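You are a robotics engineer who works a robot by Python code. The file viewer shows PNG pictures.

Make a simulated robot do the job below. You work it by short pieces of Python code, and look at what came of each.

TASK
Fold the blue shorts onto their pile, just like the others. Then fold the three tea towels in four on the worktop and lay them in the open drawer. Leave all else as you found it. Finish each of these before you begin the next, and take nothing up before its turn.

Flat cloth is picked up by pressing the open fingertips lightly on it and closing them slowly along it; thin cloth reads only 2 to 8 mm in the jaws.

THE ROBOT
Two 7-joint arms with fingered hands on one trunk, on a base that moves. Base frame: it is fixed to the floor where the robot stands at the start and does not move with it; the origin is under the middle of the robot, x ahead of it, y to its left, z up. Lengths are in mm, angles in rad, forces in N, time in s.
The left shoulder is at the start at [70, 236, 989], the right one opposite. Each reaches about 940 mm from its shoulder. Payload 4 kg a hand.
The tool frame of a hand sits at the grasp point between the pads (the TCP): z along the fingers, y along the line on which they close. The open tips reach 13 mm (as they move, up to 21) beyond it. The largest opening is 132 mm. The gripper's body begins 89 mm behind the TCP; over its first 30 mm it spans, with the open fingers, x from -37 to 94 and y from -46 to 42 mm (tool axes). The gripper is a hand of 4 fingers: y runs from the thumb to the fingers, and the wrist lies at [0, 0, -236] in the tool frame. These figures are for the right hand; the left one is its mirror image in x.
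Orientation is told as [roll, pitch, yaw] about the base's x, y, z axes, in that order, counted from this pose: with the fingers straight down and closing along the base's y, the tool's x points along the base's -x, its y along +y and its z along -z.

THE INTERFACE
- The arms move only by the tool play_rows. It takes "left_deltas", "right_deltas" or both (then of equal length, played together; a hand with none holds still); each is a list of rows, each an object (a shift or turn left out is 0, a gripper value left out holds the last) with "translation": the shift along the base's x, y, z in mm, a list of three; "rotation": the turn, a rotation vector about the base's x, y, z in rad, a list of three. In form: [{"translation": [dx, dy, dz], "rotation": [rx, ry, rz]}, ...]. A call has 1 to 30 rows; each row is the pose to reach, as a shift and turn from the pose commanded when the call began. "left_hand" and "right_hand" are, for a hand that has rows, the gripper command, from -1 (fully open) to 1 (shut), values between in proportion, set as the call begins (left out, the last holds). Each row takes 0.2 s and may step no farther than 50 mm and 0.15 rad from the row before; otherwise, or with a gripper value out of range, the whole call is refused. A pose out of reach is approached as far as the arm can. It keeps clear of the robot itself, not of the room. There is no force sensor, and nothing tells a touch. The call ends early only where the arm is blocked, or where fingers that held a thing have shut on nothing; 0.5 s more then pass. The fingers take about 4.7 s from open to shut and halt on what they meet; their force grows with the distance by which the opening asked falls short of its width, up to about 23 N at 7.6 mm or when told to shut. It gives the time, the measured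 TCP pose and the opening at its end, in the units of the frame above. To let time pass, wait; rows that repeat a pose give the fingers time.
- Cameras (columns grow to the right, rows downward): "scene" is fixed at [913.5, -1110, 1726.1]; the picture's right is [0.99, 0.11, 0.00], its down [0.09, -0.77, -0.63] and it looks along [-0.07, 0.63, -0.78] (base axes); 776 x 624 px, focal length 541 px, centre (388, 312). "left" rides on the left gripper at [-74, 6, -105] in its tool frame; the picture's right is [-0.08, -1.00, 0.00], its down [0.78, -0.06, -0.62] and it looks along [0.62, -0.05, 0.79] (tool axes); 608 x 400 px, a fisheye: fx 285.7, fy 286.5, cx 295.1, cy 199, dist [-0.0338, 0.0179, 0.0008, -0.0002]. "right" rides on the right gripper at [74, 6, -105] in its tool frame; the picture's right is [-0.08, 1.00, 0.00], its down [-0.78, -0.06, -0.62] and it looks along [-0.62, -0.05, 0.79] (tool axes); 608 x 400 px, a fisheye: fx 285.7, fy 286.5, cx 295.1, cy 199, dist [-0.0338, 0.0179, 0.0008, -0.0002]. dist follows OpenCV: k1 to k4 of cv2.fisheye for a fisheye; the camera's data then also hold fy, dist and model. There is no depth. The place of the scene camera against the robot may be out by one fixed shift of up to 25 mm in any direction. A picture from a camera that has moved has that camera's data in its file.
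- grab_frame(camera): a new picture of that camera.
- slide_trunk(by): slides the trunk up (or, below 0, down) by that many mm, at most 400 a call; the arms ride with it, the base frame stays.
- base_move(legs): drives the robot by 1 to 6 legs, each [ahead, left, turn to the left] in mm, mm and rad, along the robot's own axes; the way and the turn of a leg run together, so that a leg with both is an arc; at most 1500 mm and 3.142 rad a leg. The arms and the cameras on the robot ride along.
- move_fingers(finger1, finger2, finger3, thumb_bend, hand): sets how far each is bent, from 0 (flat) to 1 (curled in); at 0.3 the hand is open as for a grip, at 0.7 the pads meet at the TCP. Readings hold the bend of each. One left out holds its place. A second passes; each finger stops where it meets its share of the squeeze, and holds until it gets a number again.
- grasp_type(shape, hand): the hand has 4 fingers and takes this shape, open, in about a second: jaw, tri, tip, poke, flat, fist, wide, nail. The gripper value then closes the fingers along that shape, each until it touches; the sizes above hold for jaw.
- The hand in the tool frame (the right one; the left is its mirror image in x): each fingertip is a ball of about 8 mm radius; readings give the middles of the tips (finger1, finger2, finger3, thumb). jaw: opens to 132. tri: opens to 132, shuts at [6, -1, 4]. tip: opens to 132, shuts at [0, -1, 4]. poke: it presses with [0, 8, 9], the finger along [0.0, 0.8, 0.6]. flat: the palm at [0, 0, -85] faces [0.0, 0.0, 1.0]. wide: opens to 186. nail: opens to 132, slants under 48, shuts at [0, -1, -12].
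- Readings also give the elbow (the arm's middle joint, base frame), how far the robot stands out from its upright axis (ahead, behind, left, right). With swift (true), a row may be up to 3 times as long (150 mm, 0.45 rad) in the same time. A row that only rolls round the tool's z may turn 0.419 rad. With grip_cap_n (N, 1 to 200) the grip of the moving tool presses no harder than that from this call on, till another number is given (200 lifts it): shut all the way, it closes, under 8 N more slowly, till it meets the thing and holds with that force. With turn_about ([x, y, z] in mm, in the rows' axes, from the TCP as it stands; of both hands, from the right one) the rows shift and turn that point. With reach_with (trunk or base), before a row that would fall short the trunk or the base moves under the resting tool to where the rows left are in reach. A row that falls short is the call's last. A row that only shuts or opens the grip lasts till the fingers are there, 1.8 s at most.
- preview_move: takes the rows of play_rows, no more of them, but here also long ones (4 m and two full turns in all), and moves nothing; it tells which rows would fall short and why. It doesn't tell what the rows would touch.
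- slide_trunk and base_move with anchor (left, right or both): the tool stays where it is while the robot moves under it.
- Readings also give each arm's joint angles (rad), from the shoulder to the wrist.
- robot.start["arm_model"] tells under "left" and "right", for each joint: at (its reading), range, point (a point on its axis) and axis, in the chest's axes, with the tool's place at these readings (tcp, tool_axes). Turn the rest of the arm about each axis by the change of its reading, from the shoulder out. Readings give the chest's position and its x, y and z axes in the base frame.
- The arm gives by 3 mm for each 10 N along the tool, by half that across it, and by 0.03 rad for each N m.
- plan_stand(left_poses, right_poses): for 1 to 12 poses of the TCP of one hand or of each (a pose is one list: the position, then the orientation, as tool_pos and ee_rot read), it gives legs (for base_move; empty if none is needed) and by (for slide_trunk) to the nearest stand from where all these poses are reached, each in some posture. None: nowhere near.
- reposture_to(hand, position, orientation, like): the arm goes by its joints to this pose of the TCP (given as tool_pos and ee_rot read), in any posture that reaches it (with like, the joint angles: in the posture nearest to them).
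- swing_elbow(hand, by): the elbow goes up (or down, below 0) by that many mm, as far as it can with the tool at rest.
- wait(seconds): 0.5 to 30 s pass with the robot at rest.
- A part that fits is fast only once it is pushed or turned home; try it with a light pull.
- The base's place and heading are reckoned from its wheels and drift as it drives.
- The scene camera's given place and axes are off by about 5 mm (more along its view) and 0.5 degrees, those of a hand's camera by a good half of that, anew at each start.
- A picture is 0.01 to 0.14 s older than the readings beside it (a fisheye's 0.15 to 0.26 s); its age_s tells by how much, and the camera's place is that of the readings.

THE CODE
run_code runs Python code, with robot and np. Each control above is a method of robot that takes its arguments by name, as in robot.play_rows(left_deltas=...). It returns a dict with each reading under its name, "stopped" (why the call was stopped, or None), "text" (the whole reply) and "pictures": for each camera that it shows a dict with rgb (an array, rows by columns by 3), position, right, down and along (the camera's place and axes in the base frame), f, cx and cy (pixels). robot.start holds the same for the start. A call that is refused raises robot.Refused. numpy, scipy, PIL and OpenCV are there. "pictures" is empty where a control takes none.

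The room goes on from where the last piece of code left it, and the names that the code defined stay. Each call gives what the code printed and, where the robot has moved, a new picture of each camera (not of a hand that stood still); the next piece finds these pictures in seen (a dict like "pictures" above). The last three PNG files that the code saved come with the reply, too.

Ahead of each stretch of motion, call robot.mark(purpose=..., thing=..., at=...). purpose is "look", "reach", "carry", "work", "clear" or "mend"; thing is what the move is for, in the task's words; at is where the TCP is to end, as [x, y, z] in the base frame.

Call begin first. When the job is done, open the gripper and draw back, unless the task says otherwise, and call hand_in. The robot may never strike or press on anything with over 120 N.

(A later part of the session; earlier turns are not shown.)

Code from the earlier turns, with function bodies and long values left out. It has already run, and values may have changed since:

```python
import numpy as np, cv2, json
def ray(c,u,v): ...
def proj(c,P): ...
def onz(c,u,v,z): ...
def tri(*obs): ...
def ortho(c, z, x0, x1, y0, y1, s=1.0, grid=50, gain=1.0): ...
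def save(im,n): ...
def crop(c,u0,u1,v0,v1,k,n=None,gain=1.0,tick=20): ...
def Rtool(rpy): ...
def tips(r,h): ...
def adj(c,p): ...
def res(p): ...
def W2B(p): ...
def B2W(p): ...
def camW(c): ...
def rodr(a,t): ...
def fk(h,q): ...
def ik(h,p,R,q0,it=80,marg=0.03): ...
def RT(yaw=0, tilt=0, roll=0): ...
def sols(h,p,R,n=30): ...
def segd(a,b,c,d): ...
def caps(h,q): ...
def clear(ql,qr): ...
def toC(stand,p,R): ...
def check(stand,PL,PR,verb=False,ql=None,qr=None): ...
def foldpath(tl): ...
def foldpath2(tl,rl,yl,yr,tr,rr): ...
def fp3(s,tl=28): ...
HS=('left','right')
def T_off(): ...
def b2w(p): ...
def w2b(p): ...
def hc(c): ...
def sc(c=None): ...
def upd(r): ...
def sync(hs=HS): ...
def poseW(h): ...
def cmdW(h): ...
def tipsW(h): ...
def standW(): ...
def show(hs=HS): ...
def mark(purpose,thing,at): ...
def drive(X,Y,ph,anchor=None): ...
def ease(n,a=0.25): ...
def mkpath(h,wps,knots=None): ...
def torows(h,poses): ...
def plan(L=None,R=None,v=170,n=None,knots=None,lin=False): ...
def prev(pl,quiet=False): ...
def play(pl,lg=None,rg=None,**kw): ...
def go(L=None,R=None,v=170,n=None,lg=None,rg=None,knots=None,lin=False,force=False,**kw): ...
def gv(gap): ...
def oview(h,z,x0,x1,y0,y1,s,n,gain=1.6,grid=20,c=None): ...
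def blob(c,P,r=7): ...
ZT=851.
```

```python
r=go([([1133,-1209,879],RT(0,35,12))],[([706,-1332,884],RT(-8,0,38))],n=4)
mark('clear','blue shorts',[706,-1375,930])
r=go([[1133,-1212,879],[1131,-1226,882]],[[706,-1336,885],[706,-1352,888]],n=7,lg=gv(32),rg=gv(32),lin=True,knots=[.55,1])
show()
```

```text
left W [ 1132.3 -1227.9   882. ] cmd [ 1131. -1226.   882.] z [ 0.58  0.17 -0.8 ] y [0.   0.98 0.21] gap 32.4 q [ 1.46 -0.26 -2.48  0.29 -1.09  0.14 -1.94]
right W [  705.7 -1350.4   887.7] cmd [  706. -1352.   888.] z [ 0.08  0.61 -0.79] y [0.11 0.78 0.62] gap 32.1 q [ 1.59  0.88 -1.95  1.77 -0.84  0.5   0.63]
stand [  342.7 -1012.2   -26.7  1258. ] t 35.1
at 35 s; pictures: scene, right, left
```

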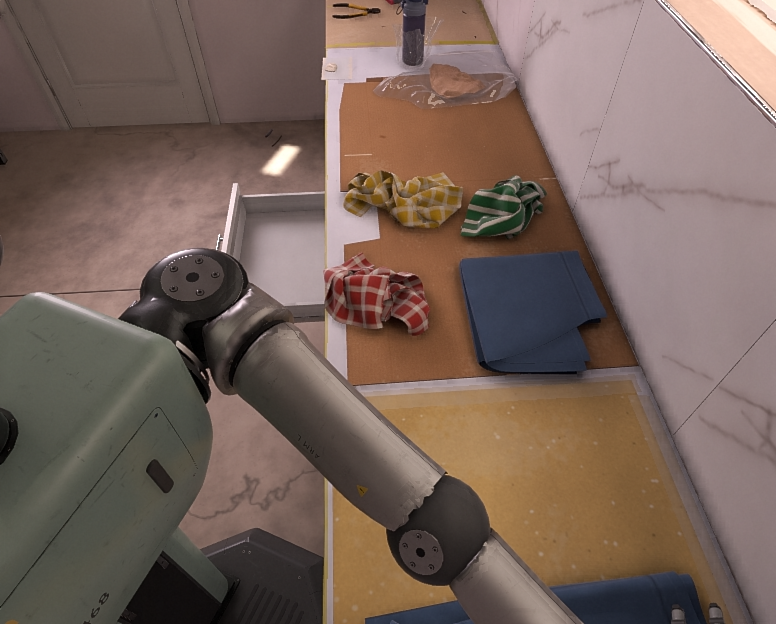

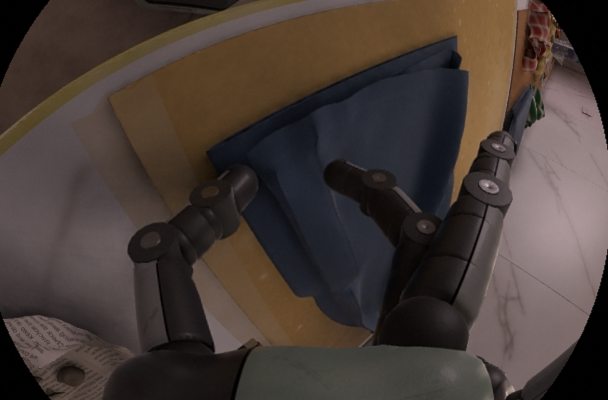

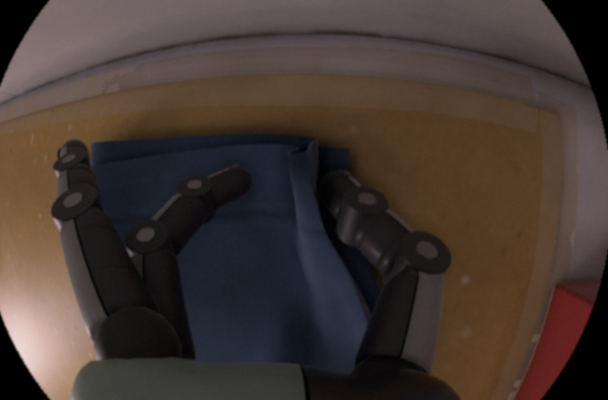

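```python
mark('clear','blue shorts',[884,-1148,1020])
r=go([([1122,-1232,915],RT(0,35,10)),([1040,-1200,990],RT(20,22,4)),([900,-1150,1030],RT(63,0,0))],
     [([708,-1365,925],RT(-5,0,32)),([735,-1368,990],RT(22,0,16)),([785,-1370,1030],RT(63,0,0))],v=190,lg=gv(55),rg=gv(55))
show()
oview('left',ZT+10,620,1240,-1480,-950,2,'a.png',2,grid=50)
oview('right',ZT+10,620,1240,-1480,-950,2,'b.png',2,grid=50)
```

```text
left W [  899.3 -1149.1  1030.5] cmd [  900. -1150.  1030.] z [ 0.  0. -1.] y [-0.89  0.45 -0.  ] gap 54.5 q [ 2.09  0.39 -2.07  1.67 -1.24  0.44 -0.34]
right W [  785.1 -1368.3  1030.7] cmd [  785. -1370.  1030.] z [ 0.  0. -1.] y [-0.89  0.46 -0.  ] gap 54.5 q [ 2.12  0.37 -2.12  1.69 -1.18  0.47 -0.3 ]
stand [  342.7 -1012.2   -26.7  1258.1] t 39.2
at 39 s; pictures: scene, right, left, a.png, b.png
```

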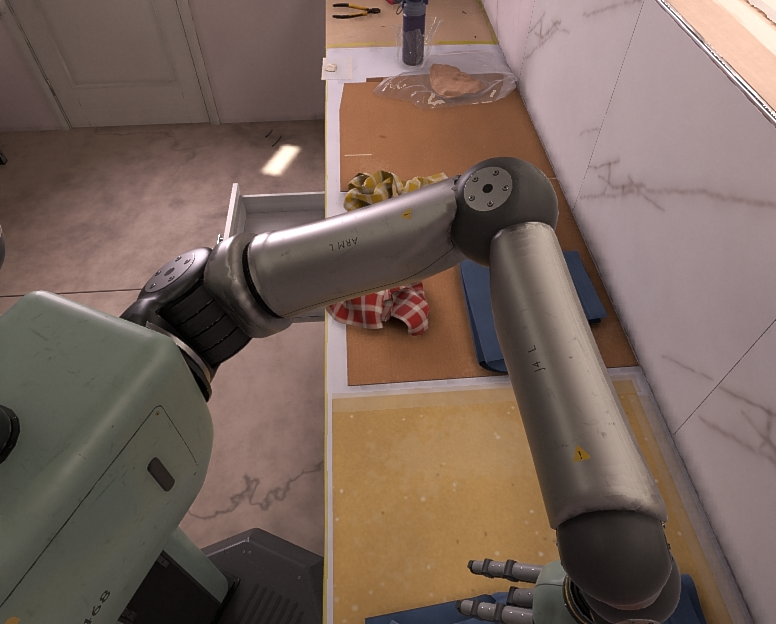

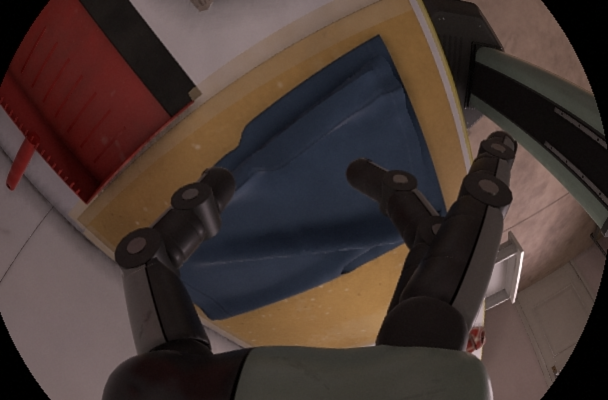

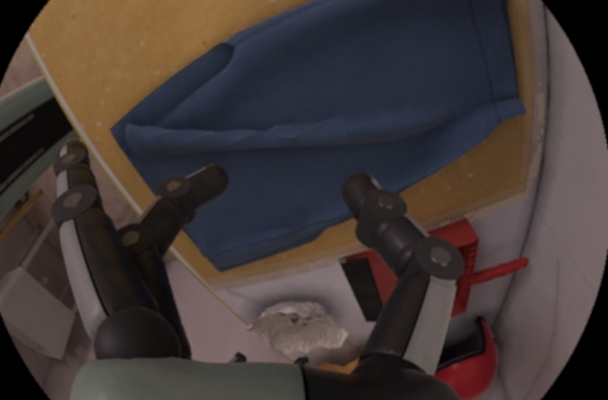

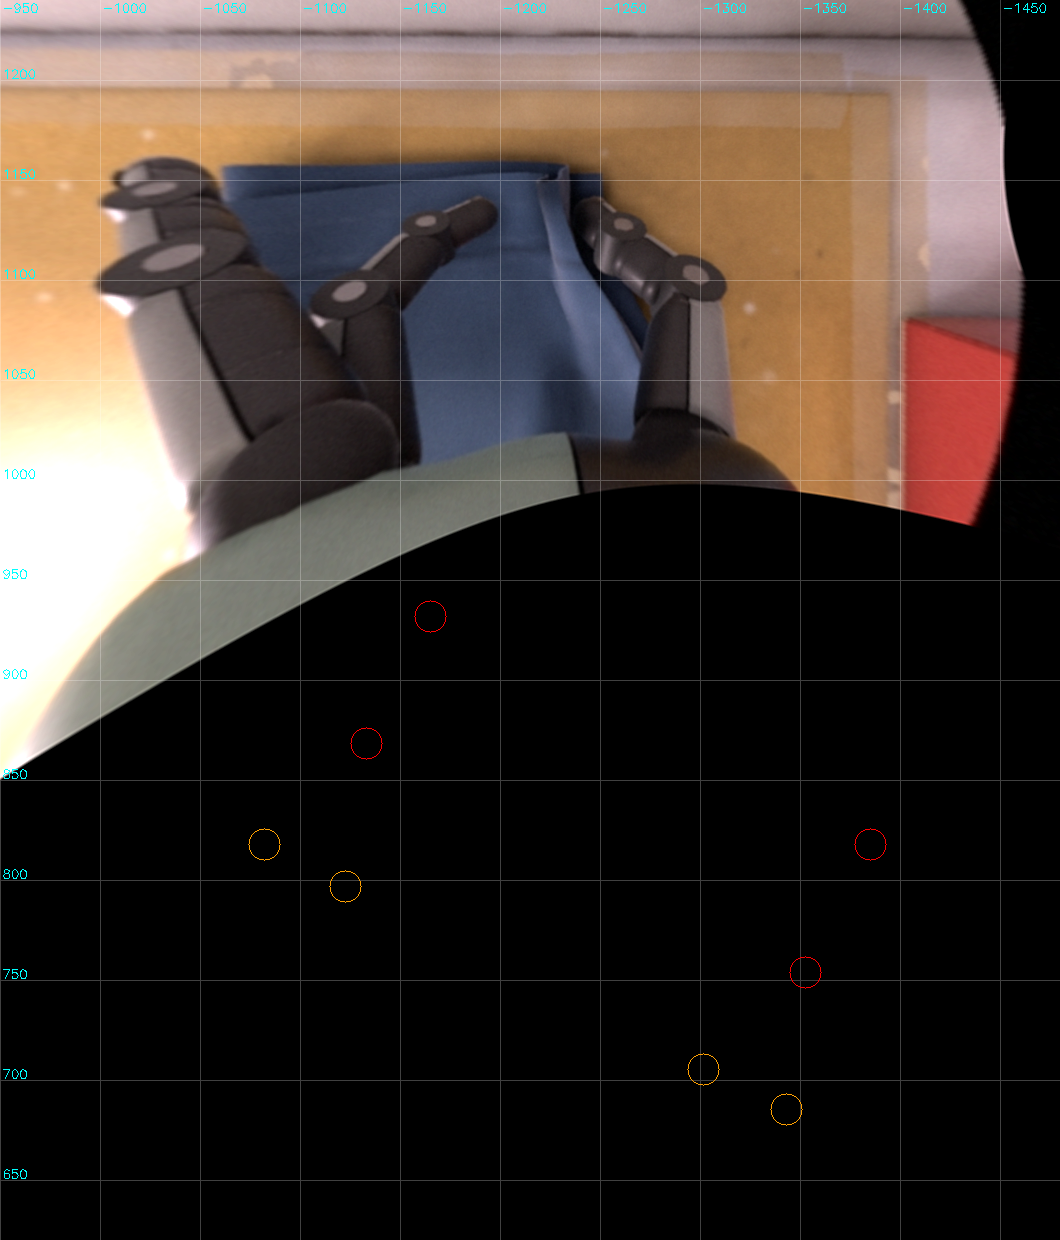

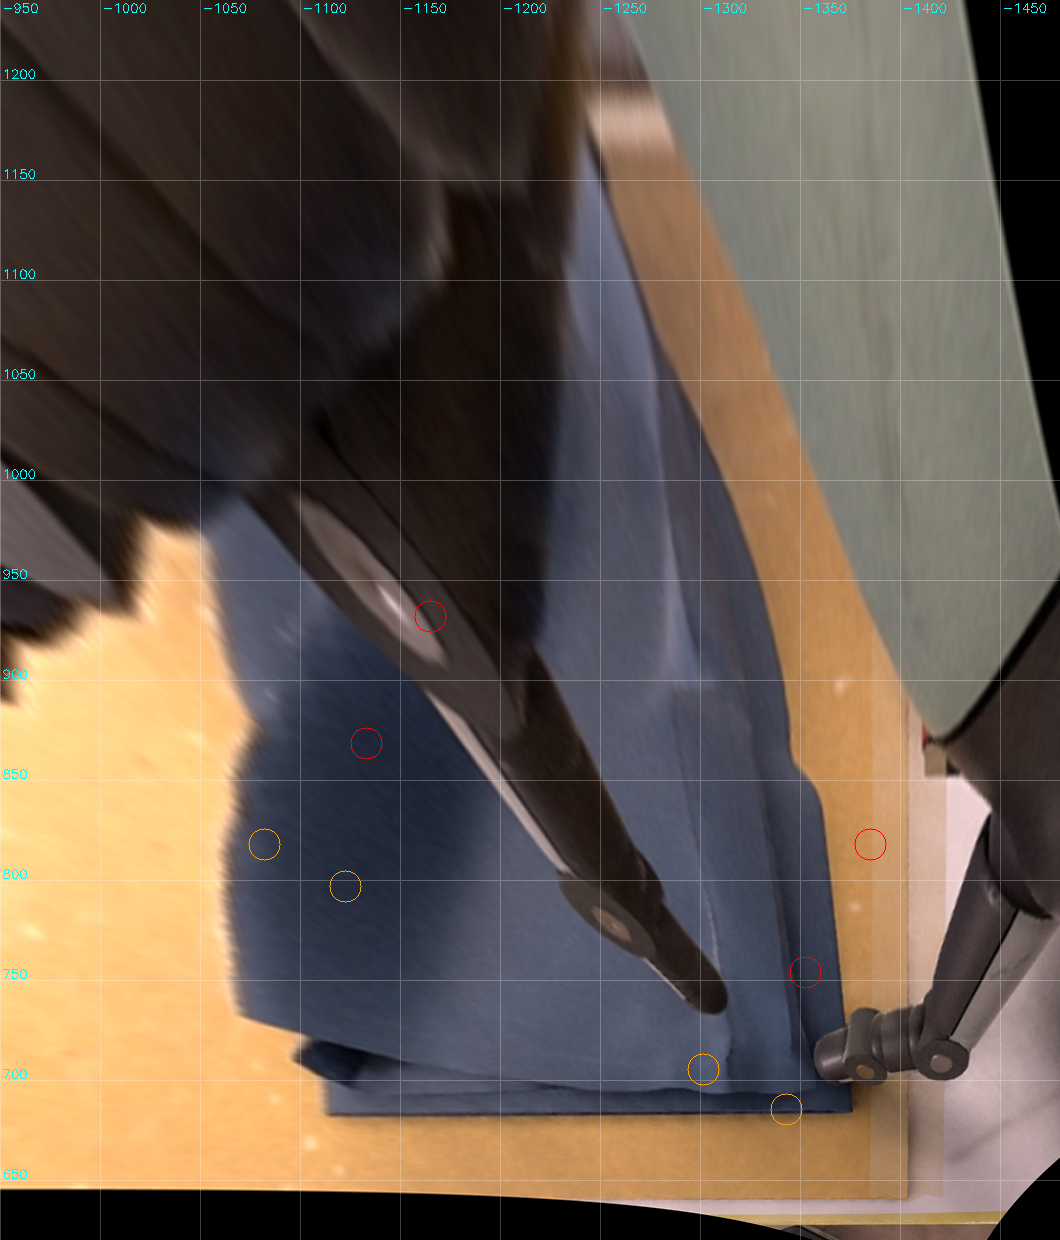

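```python
P4={k:dict(v) for k,v in seen.items()}
a=oview('left',ZT+10,620,1240,-1450,-980,2,None,2,grid=50)
b=oview('right',ZT+10,620,1240,-1450,-980,2,None,2,grid=50)
save(np.hstack([a,b]),'a.png')
crop(seen['left'],90,540,0,290,4,'b.png',2.2,20)
crop(seen['right'],150,470,20,330,4,'c.png',2.4,20)
```

```text
at 39 s; pictures: a.png, b.png, c.png
```

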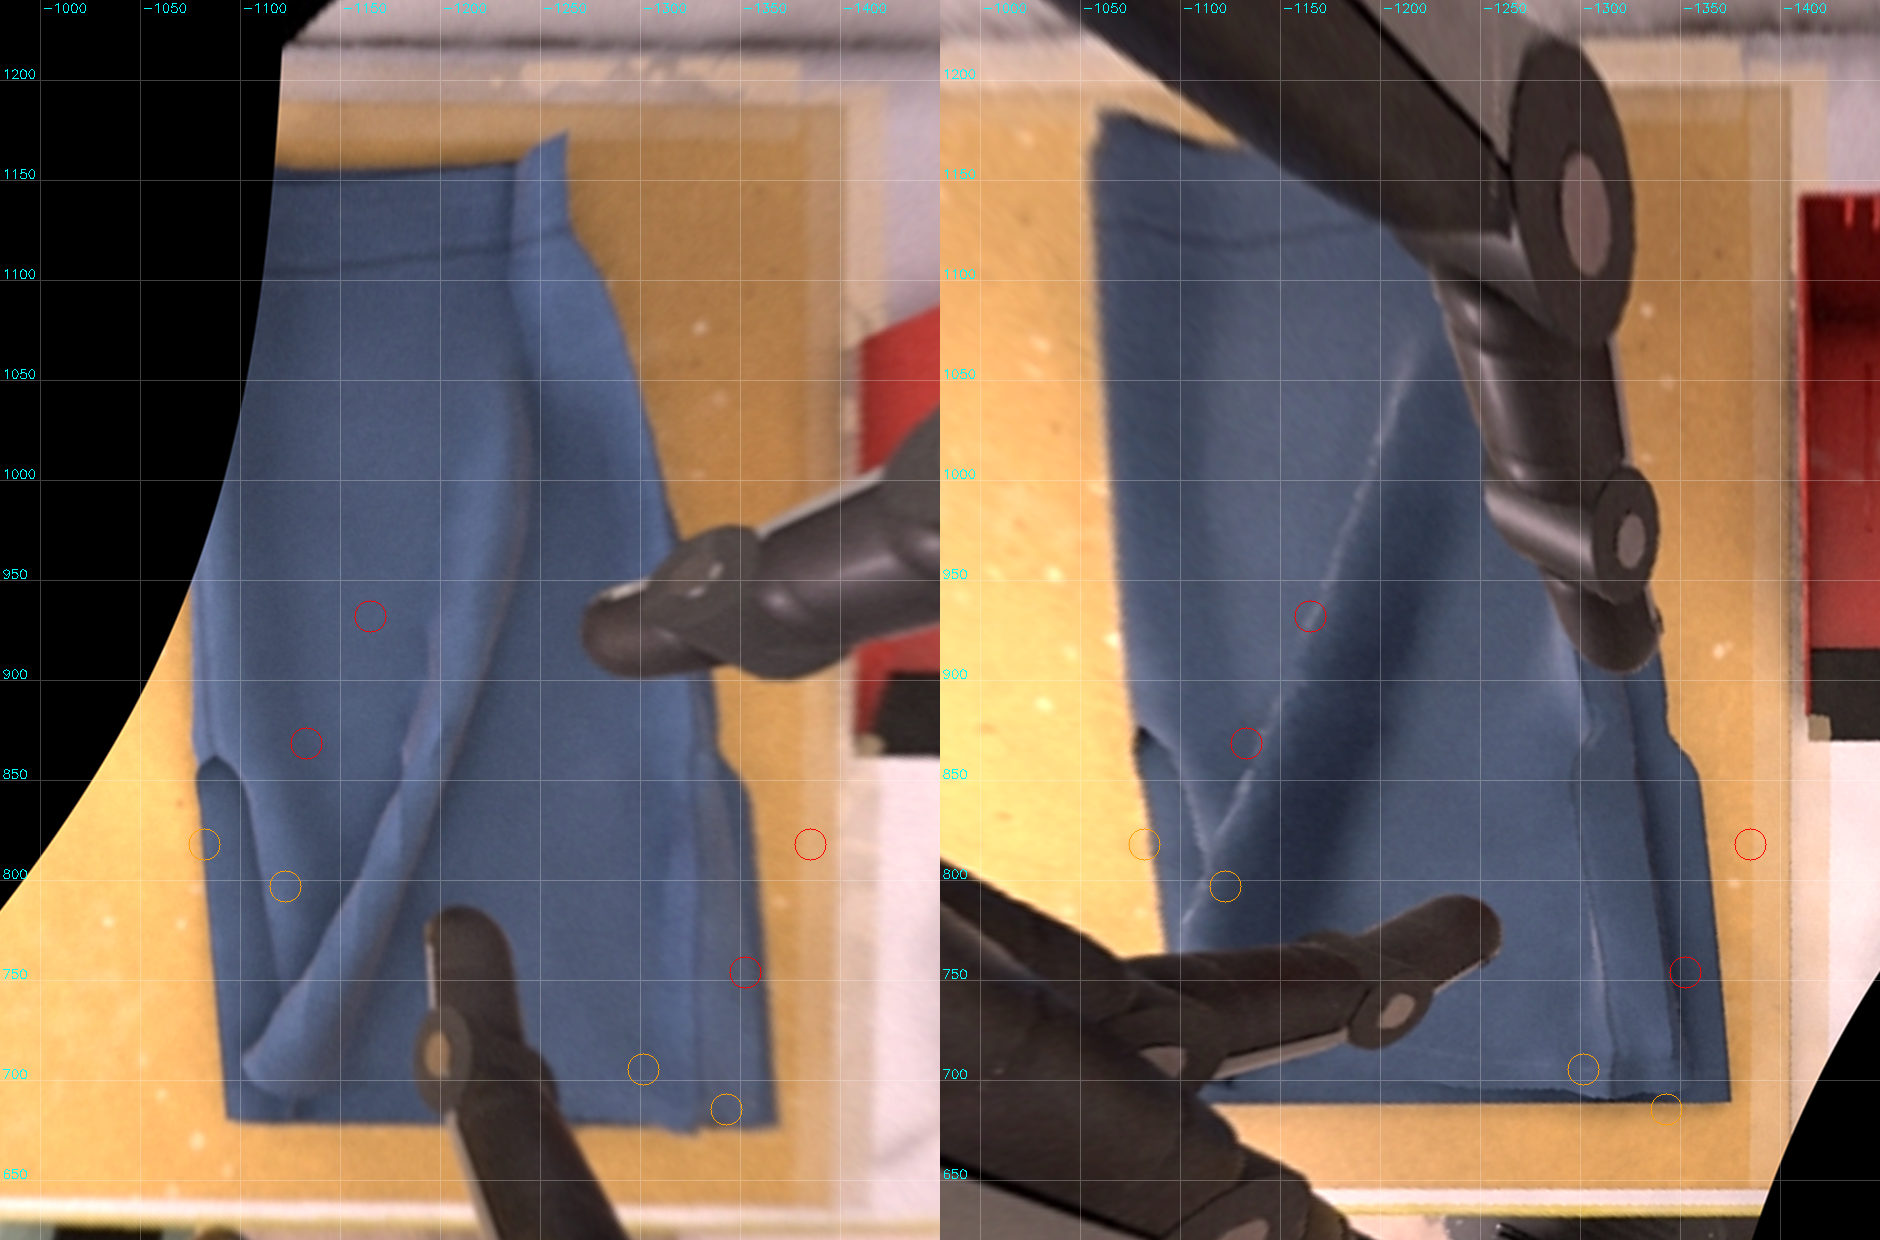

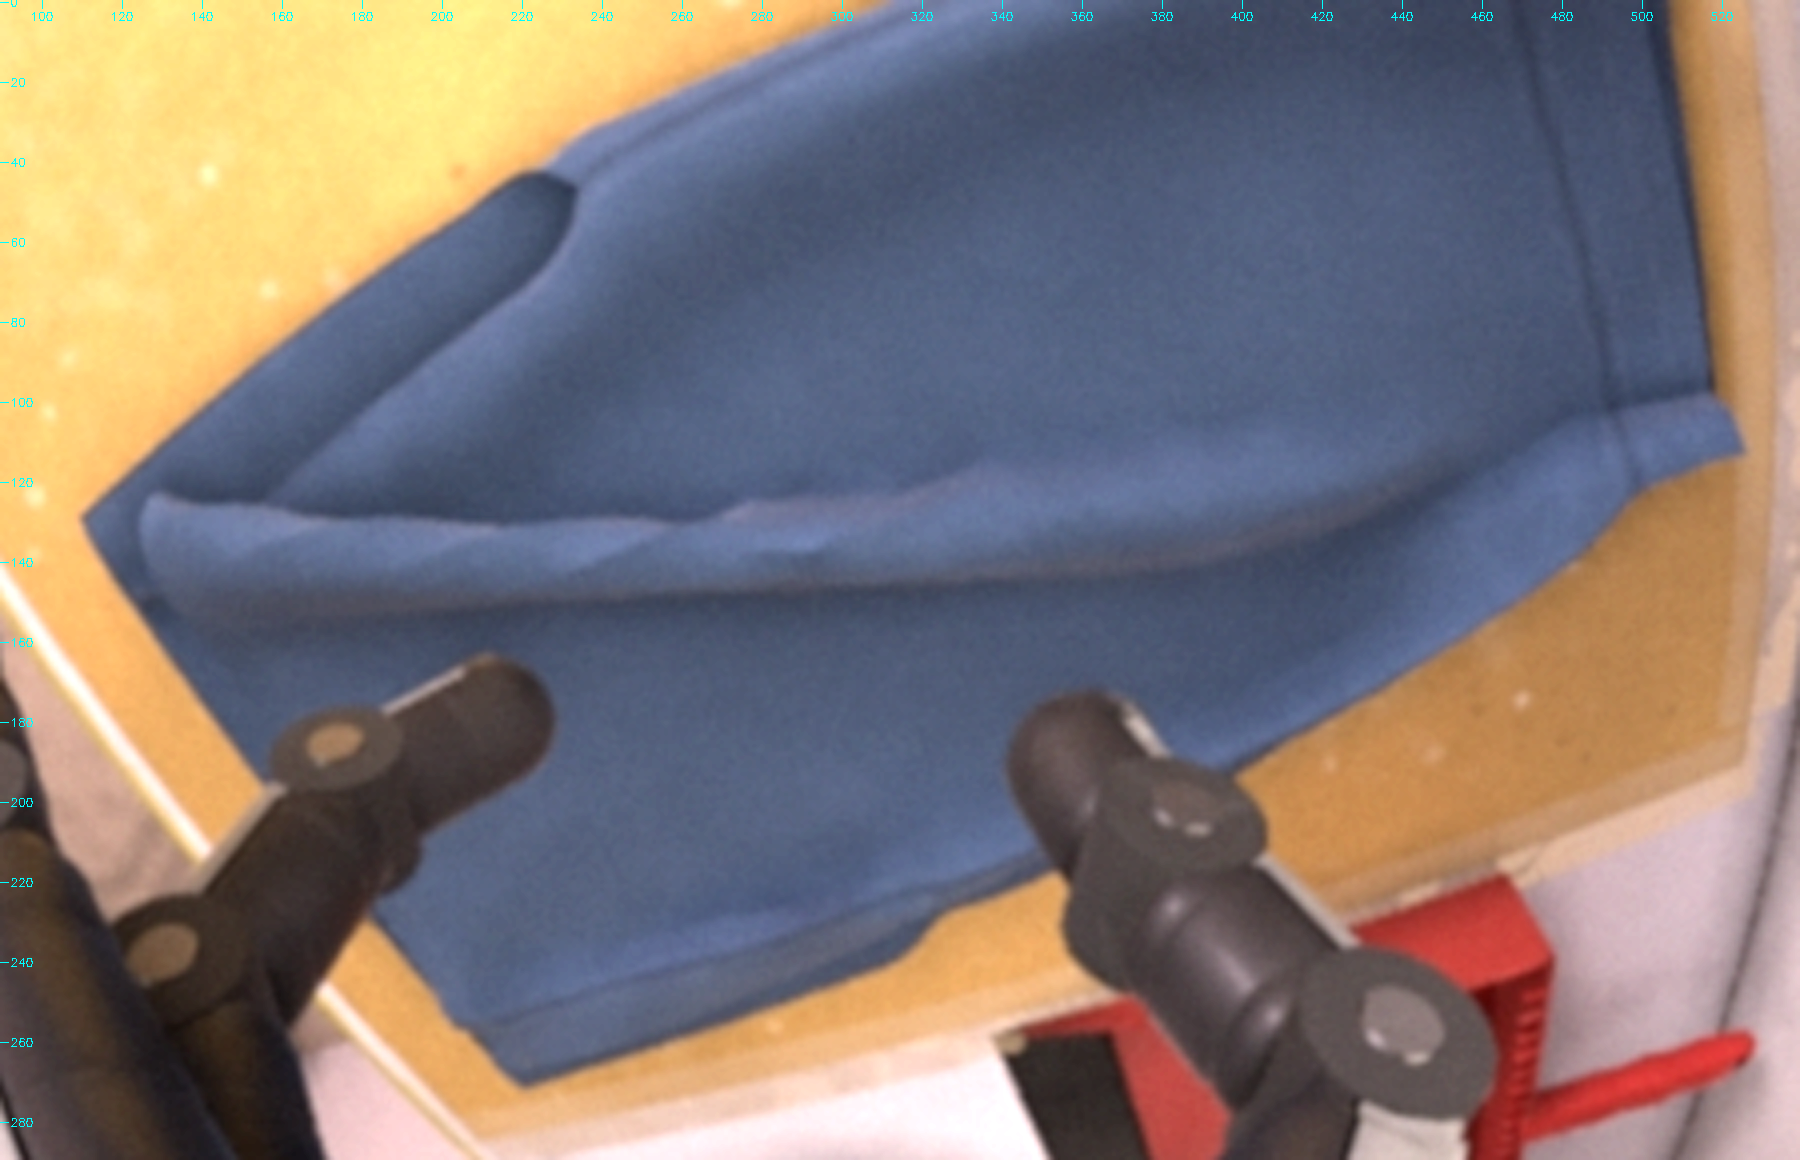

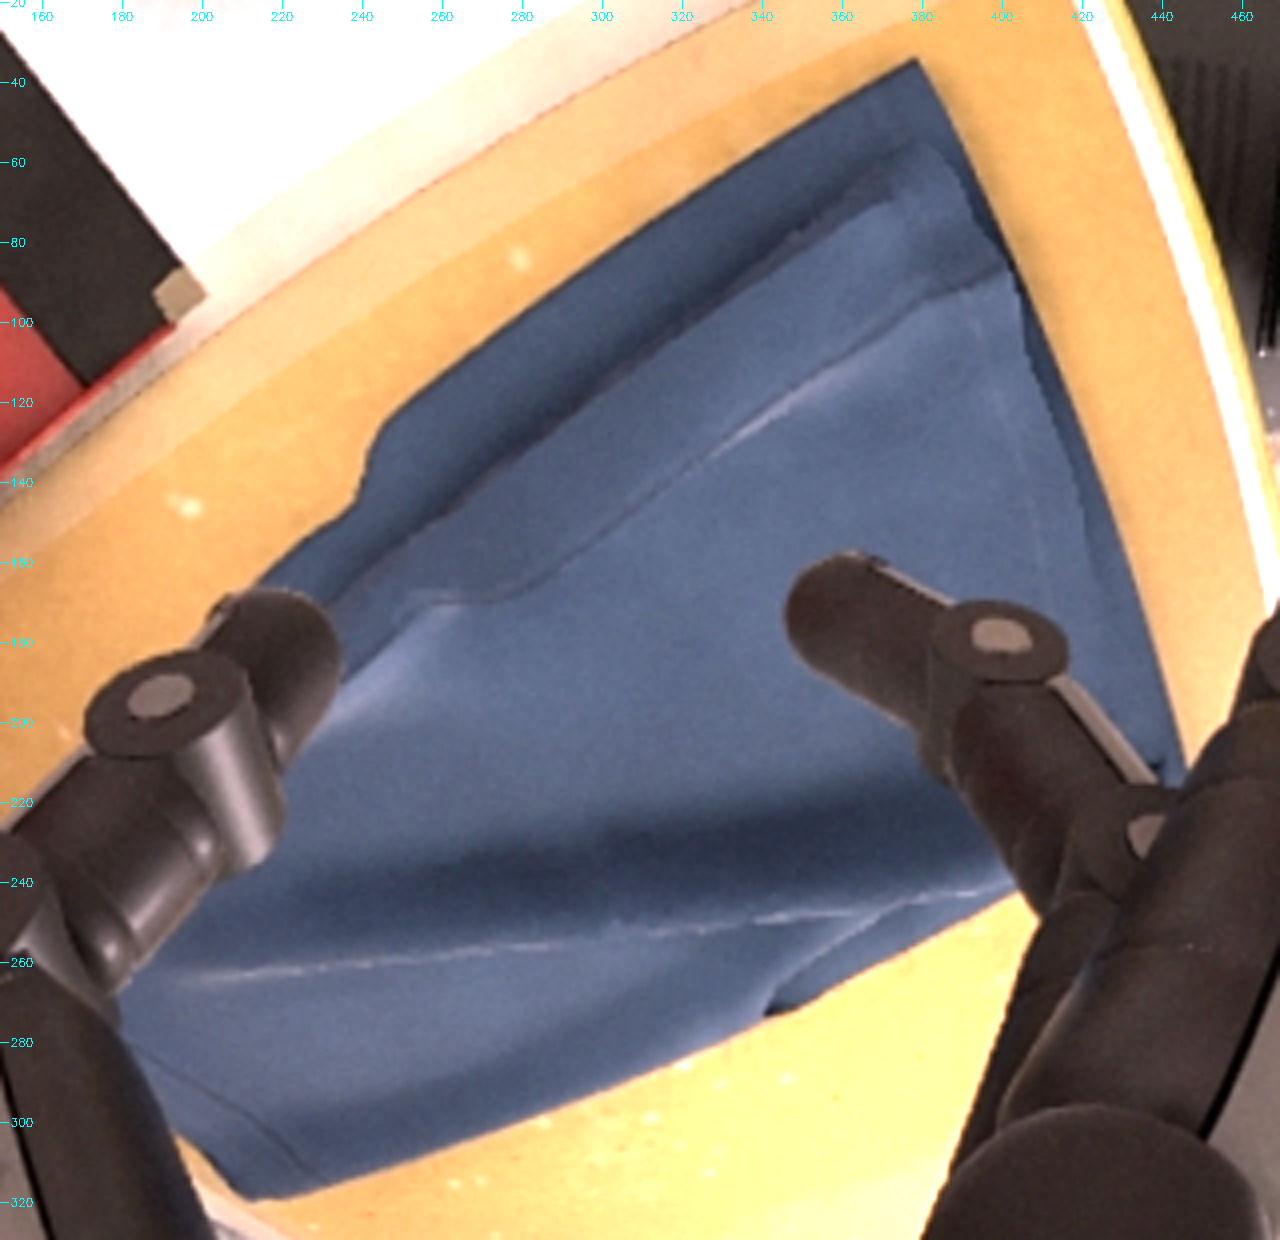

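```python
a,b=hc(P4['left']),hc(P4['right'])
print('lower hem corner',tri((a,221,270.5),(b,378.5,34)))
print('seam end',tri((a,205,256),(b,402,86)))
print('lower notch',tri((a,313,240),(b,246,125)))
print('crotch',tri((a,226,42),(b,341,273)))
for uv in[(402,86),(340,122),(275,170),(255,170)]: print([onz(b,*uv,z).round() for z in(865,875)])
```

```text
lower hem corner (array([  683.5, -1371.5,   857.4]), [5.8, 5.8])
seam end (array([  689.5, -1318.1,   871.5]), [3.4, 3.4])
lower notch (array([  846.5, -1356.8,   862.4]), [5.6, 5.6])
crotch (array([  866.7, -1083.6,   867.6]), [7.9, 7.9])
[array([  691., -1317.,   865.]), array([  693., -1322.,   875.])]
[array([  766., -1312.,   865.]), array([  766., -1316.,   875.])]
[array([  856., -1298.,   865.]), array([  852., -1303.,   875.])]
[array([  875., -1310.,   865.]), array([  870., -1314.,   875.])]
at 39 s; pictures: none, as the robot has not moved
```

```python
mark('mend','blue shorts',[712,-1319,873])
r=go(R=[([725,-1328,950],RT(20,0,0)),([712,-1319,900],RT(5,0,0))],rg=gv(26),v=160)
show(['right'])
c=robot.grab_frame(camera='right')['pictures']['right']
oview('right',870,640,900,-1420,-1180,4,'a.png',2,c=c)
```

```text
right W [  711.1 -1317.5   900.7] cmd [  712. -1319.   900.] z [ 0.  0. -1.] y [-0.09  1.    0.  ] gap 26.2 q [ 1.83  0.45 -2.04  1.96 -1.16  0.08  0.93]
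stand [  342.6 -1012.3   -26.7  1257.6] t 42.3
at 42 s; pictures: scene, right, a.png
```

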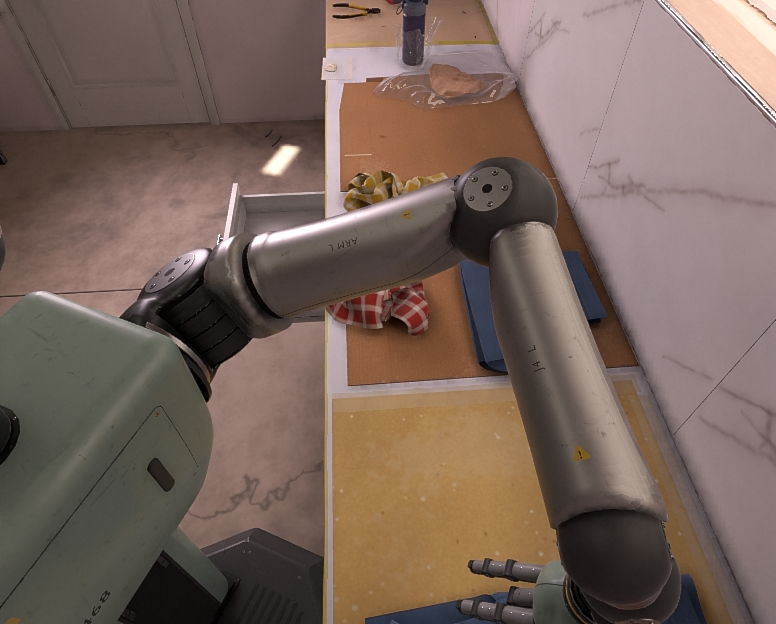

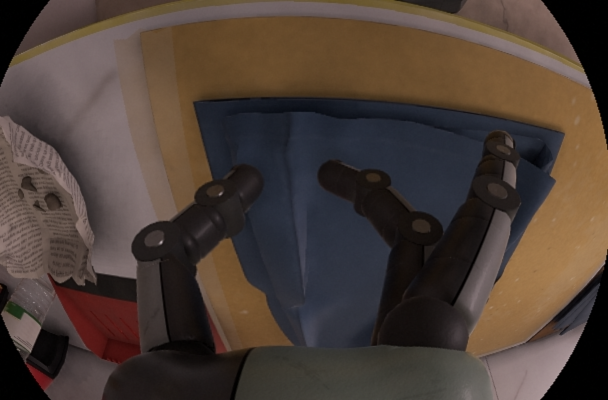

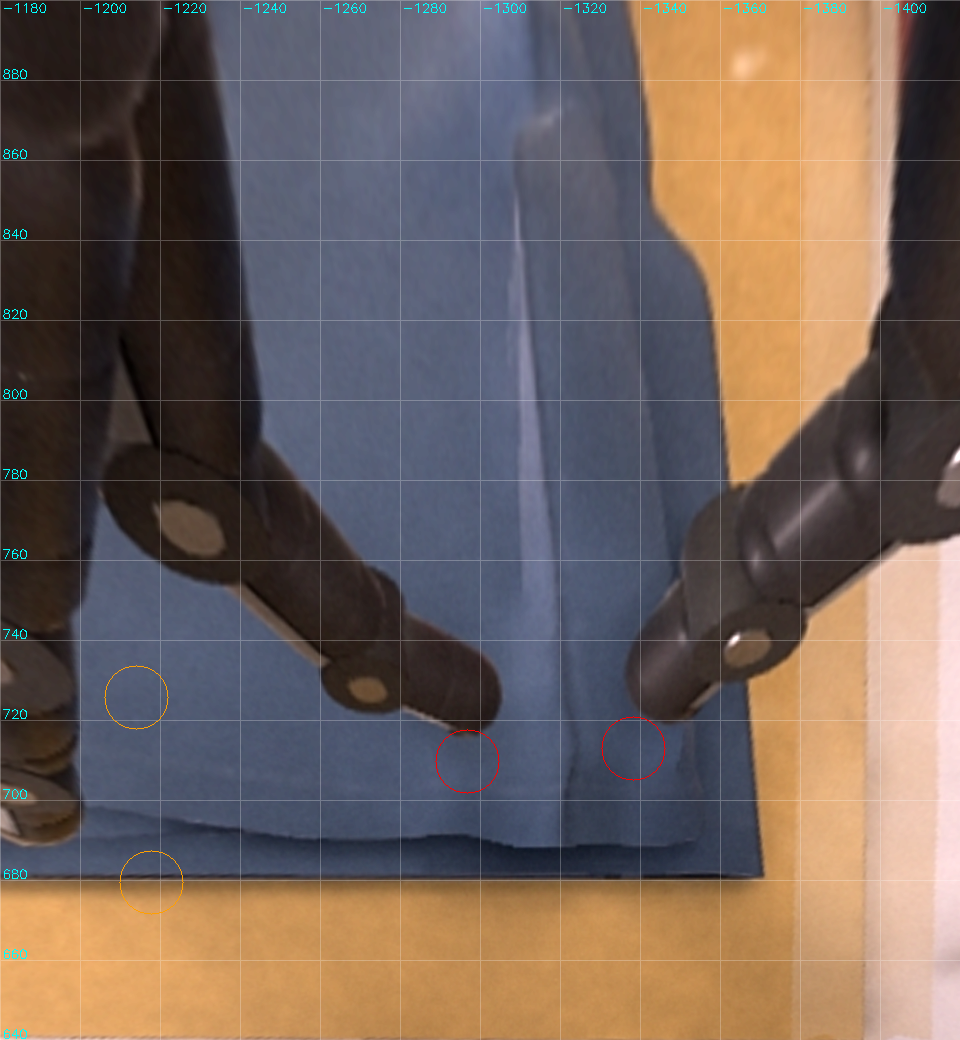

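```python
r=go(R=[[711,-1319,873]],n=4);show(['right'])
r=go(R=[[711,-1319,873]],n=5,rg=1);show(['right'])
r=go(R=[[710,-1330,884]],n=3);show(['right'])
def grab(h): return robot.grab_frame(camera=h)['pictures'][h]
crop(grab('right'),170,430,80,260,6,'a.png',2.4,10)
```

```text
right W [  710.7 -1317.3   873.5] cmd [  711. -1319.   873.] z [ 0.  0. -1.] y [-0.09  1.    0.  ] gap 26.5 q [ 1.79  0.43 -2.08  1.94 -1.11  0.04  0.91]
stand [  342.7 -1012.2   -26.7  1258.1] t 43.4
right W [  711.  -1317.4   874.5] cmd [  711. -1319.   873.] z [ 0.  0. -1.] y [-0.09  1.    0.  ] gap 0.0 q [ 1.79  0.43 -2.08  1.94 -1.11  0.04  0.91]
stand [  342.7 -1012.2   -26.7  1258.1] t 46.5
right W [  709.3 -1328.5   884.5] cmd [  710. -1330.   884.] z [ 0.  0. -1.] y [-0.09  1.    0.  ] gap 0.0 q [ 1.81  0.46 -2.08  1.95 -1.12  0.05  0.89]
stand [  342.7 -1012.2   -26.7  1258.1] t 47.4
at 47 s; pictures: scene, right, a.png
```

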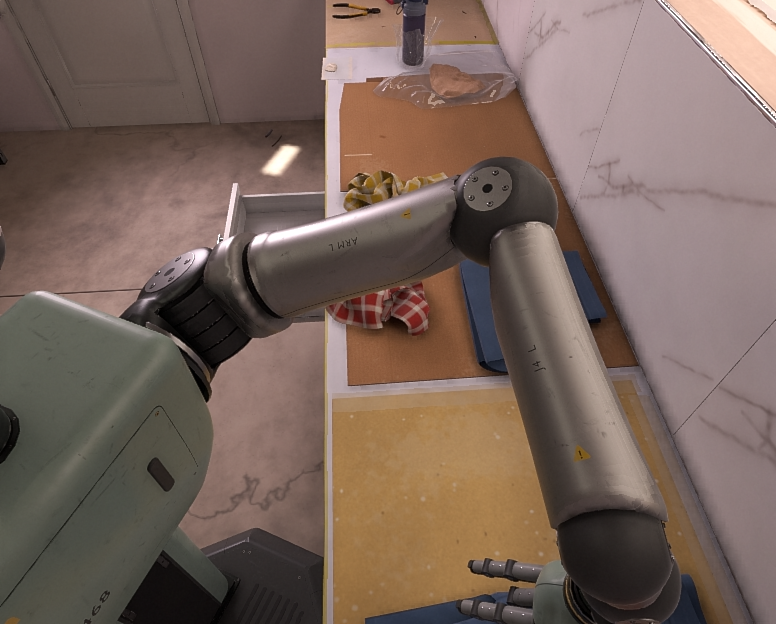

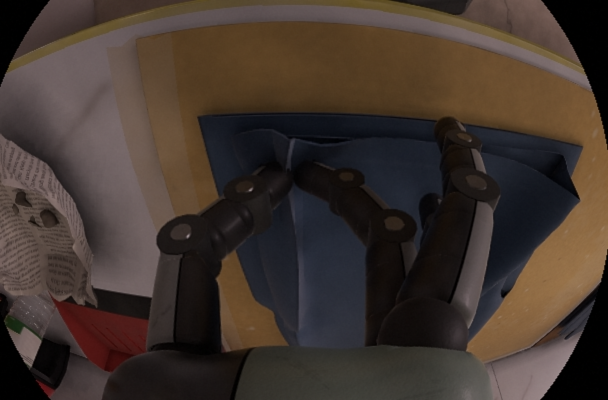

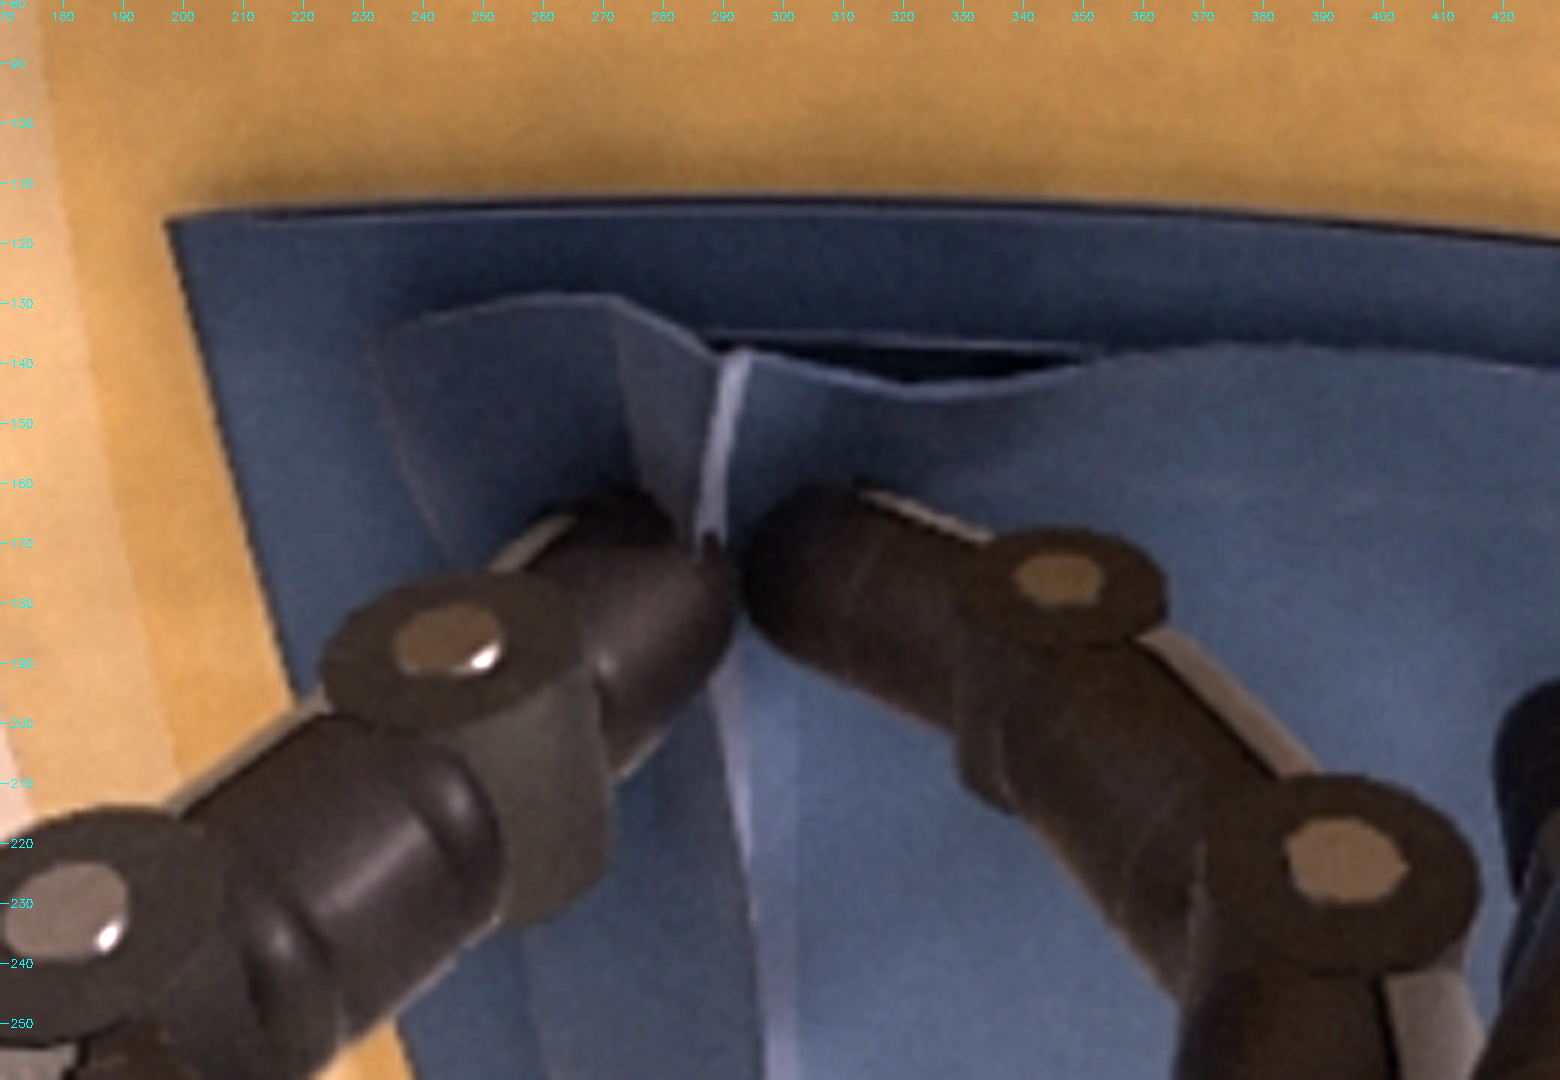

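```python
r=go(R=[([706,-1350,886],RT(2,0,10)),([702,-1368,879],RT(0,0,20))],v=70);show(['right'])
cl=grab('left');cr=grab('right')
a=oview('left',ZT+10,620,1240,-1450,-980,2,None,2,grid=50,c=cl)
b=oview('right',ZT+10,620,1240,-1450,-980,2,None,2,grid=50,c=cr)
save(np.hstack([a,b]),'a.png')
```

```text
right W [  701.2 -1367.3   879.7] cmd [  702. -1368.   879.] z [ 0.01  0.34 -0.94] y [-0.    0.94  0.34] gap 0.0 q [ 1.74  0.75 -2.06  1.83 -0.97  0.3   0.63]
stand [  342.7 -1012.2   -26.7  1258.1] t 49.7
at 50 s; pictures: scene, right, a.png
```

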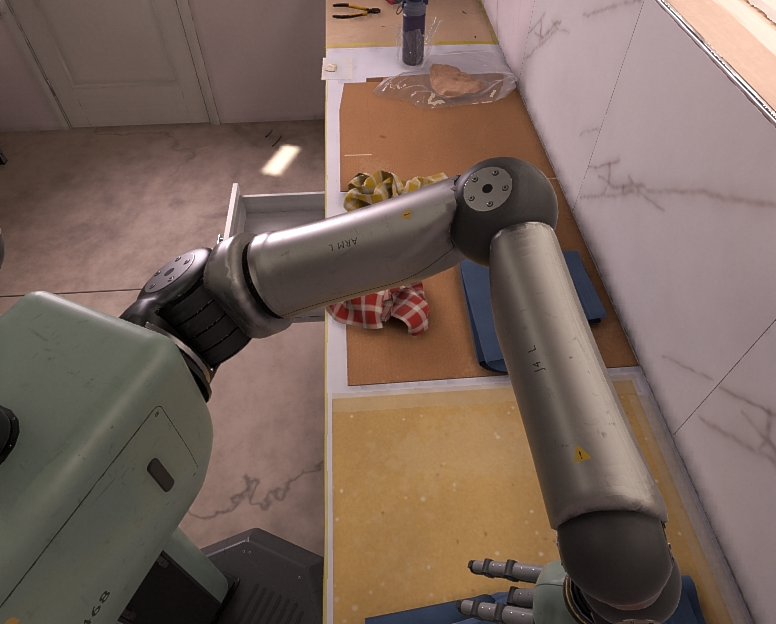

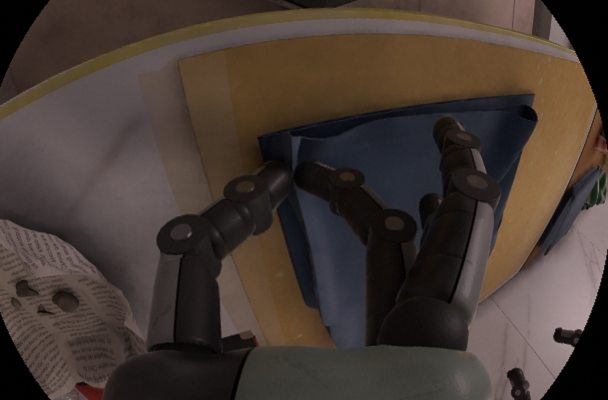

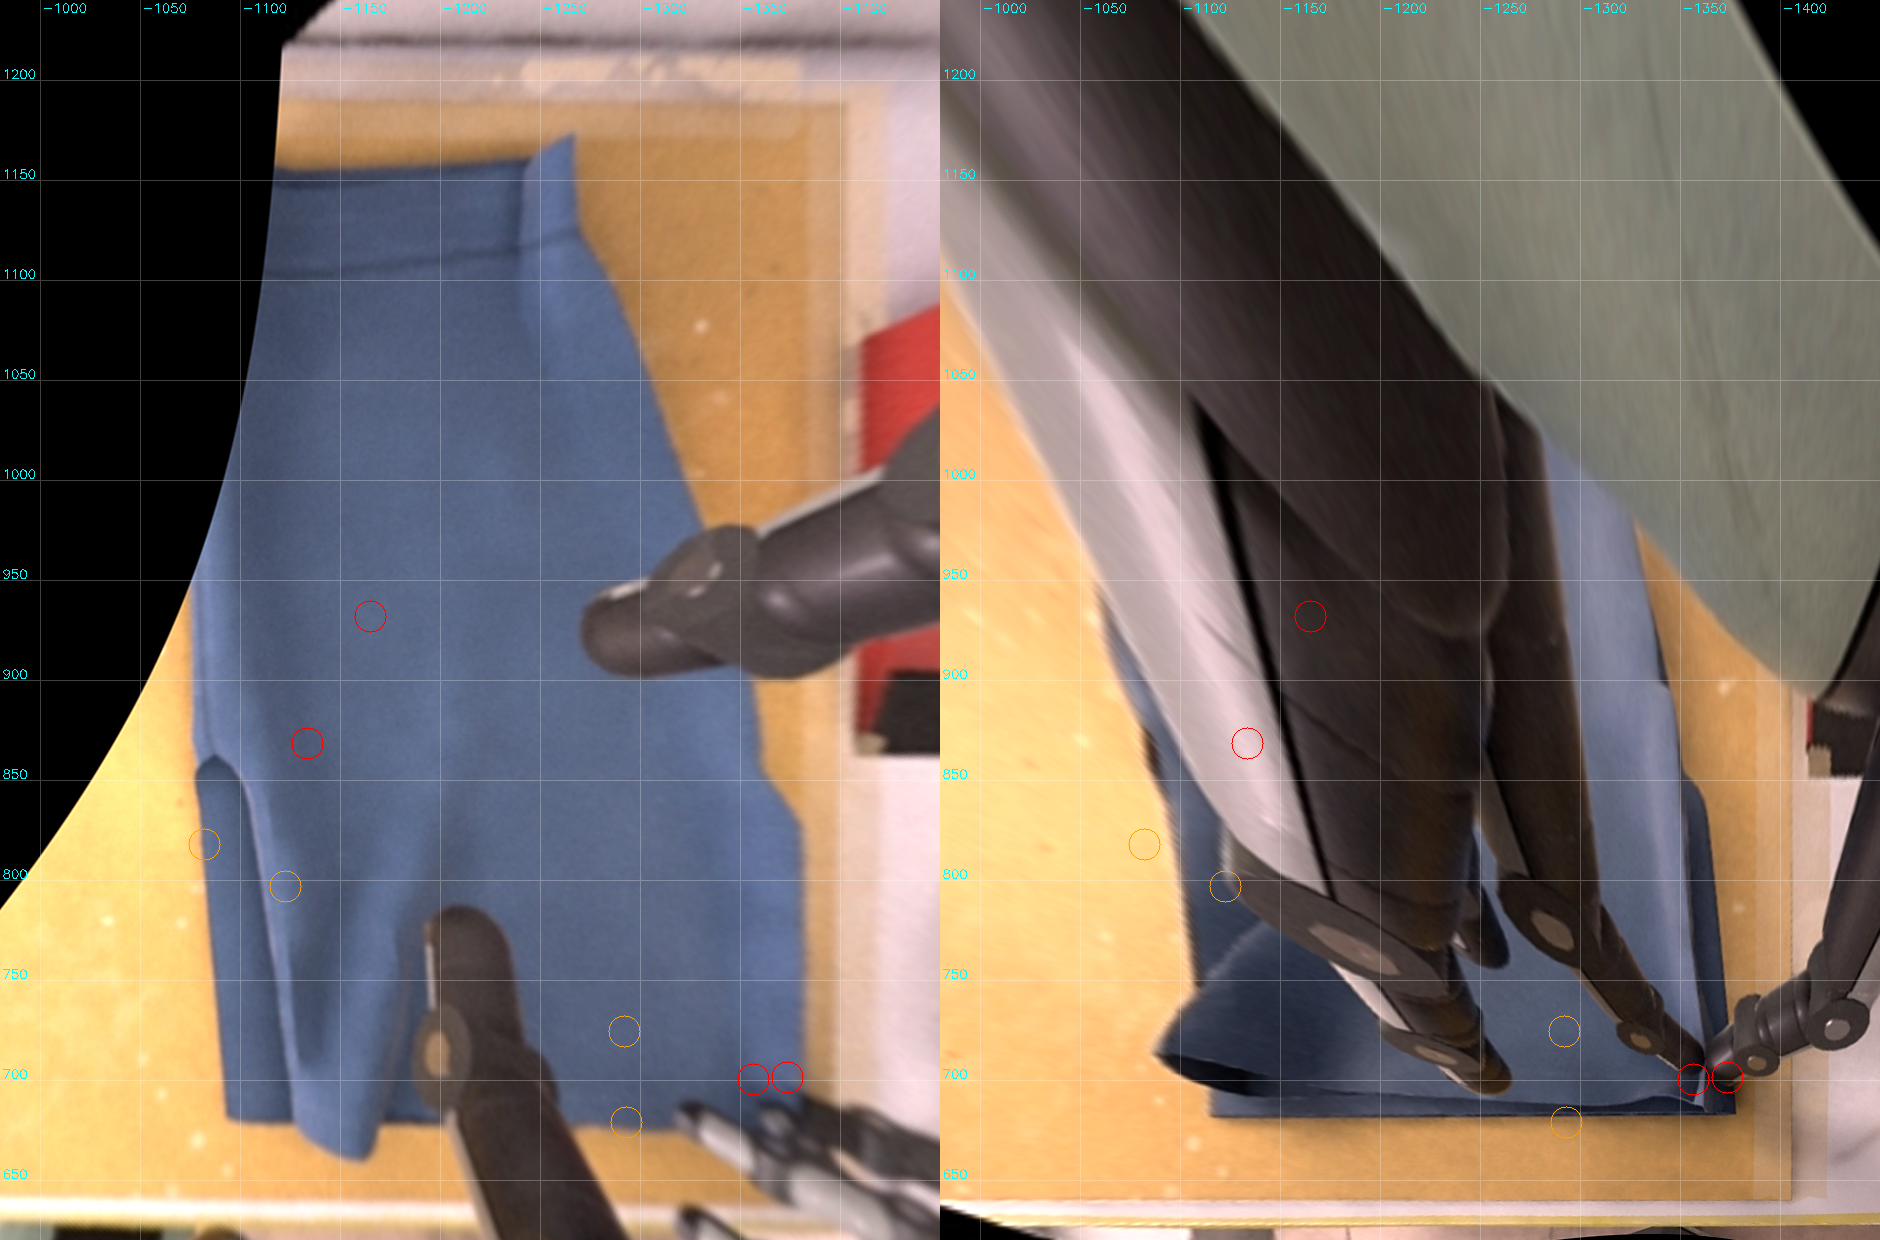

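```python
r=go(R=[[701,-1375,877]],n=2)
mark('clear','blue shorts',[785,-1370,1030])
r=go(R=[[701,-1377,882]],n=4,rg=gv(24))
r=go(R=[([703,-1383,915],RT(2,0,18)),([735,-1376,985],RT(25,0,8)),([785,-1370,1030],RT(63,0,0))],v=190,rg=gv(40))
mark('reach','blue shorts',[885,-1320,1030])
r=drive(335,-1195,0);show()
for h in HS: upd(robot.grasp_type(shape='jaw',hand=h))
cl=grab('left');cr=grab('right')
a=oview('left',ZT+10,620,1240,-1450,-980,2,None,2,grid=50,c=cl)
b=oview('right',ZT+10,620,1240,-1450,-980,2,None,2,grid=50,c=cr)
save(np.hstack([a,b]),'a.png')
```

```text
left W [  895.1 -1072.2  1030.2] cmd [  895.1 -1072.2  1030.2] z [ 0.  0. -1.] y [-1.  0. -0.] gap 54.5 q [ 2.09  0.39 -2.07  1.67 -1.24  0.44 -0.34]
right W [  891.8 -1320.2  1030.2] cmd [  891.8 -1320.2  1030.2] z [-0.  0. -1.] y [-1.  0.  0.] gap 40.2 q [ 2.13  0.36 -2.13  1.69 -1.17  0.48 -0.3 ]
stand [  340.8 -1196.2     0.   1257.7] t 57.6
at 59 s; pictures: scene, right, left, a.png
```

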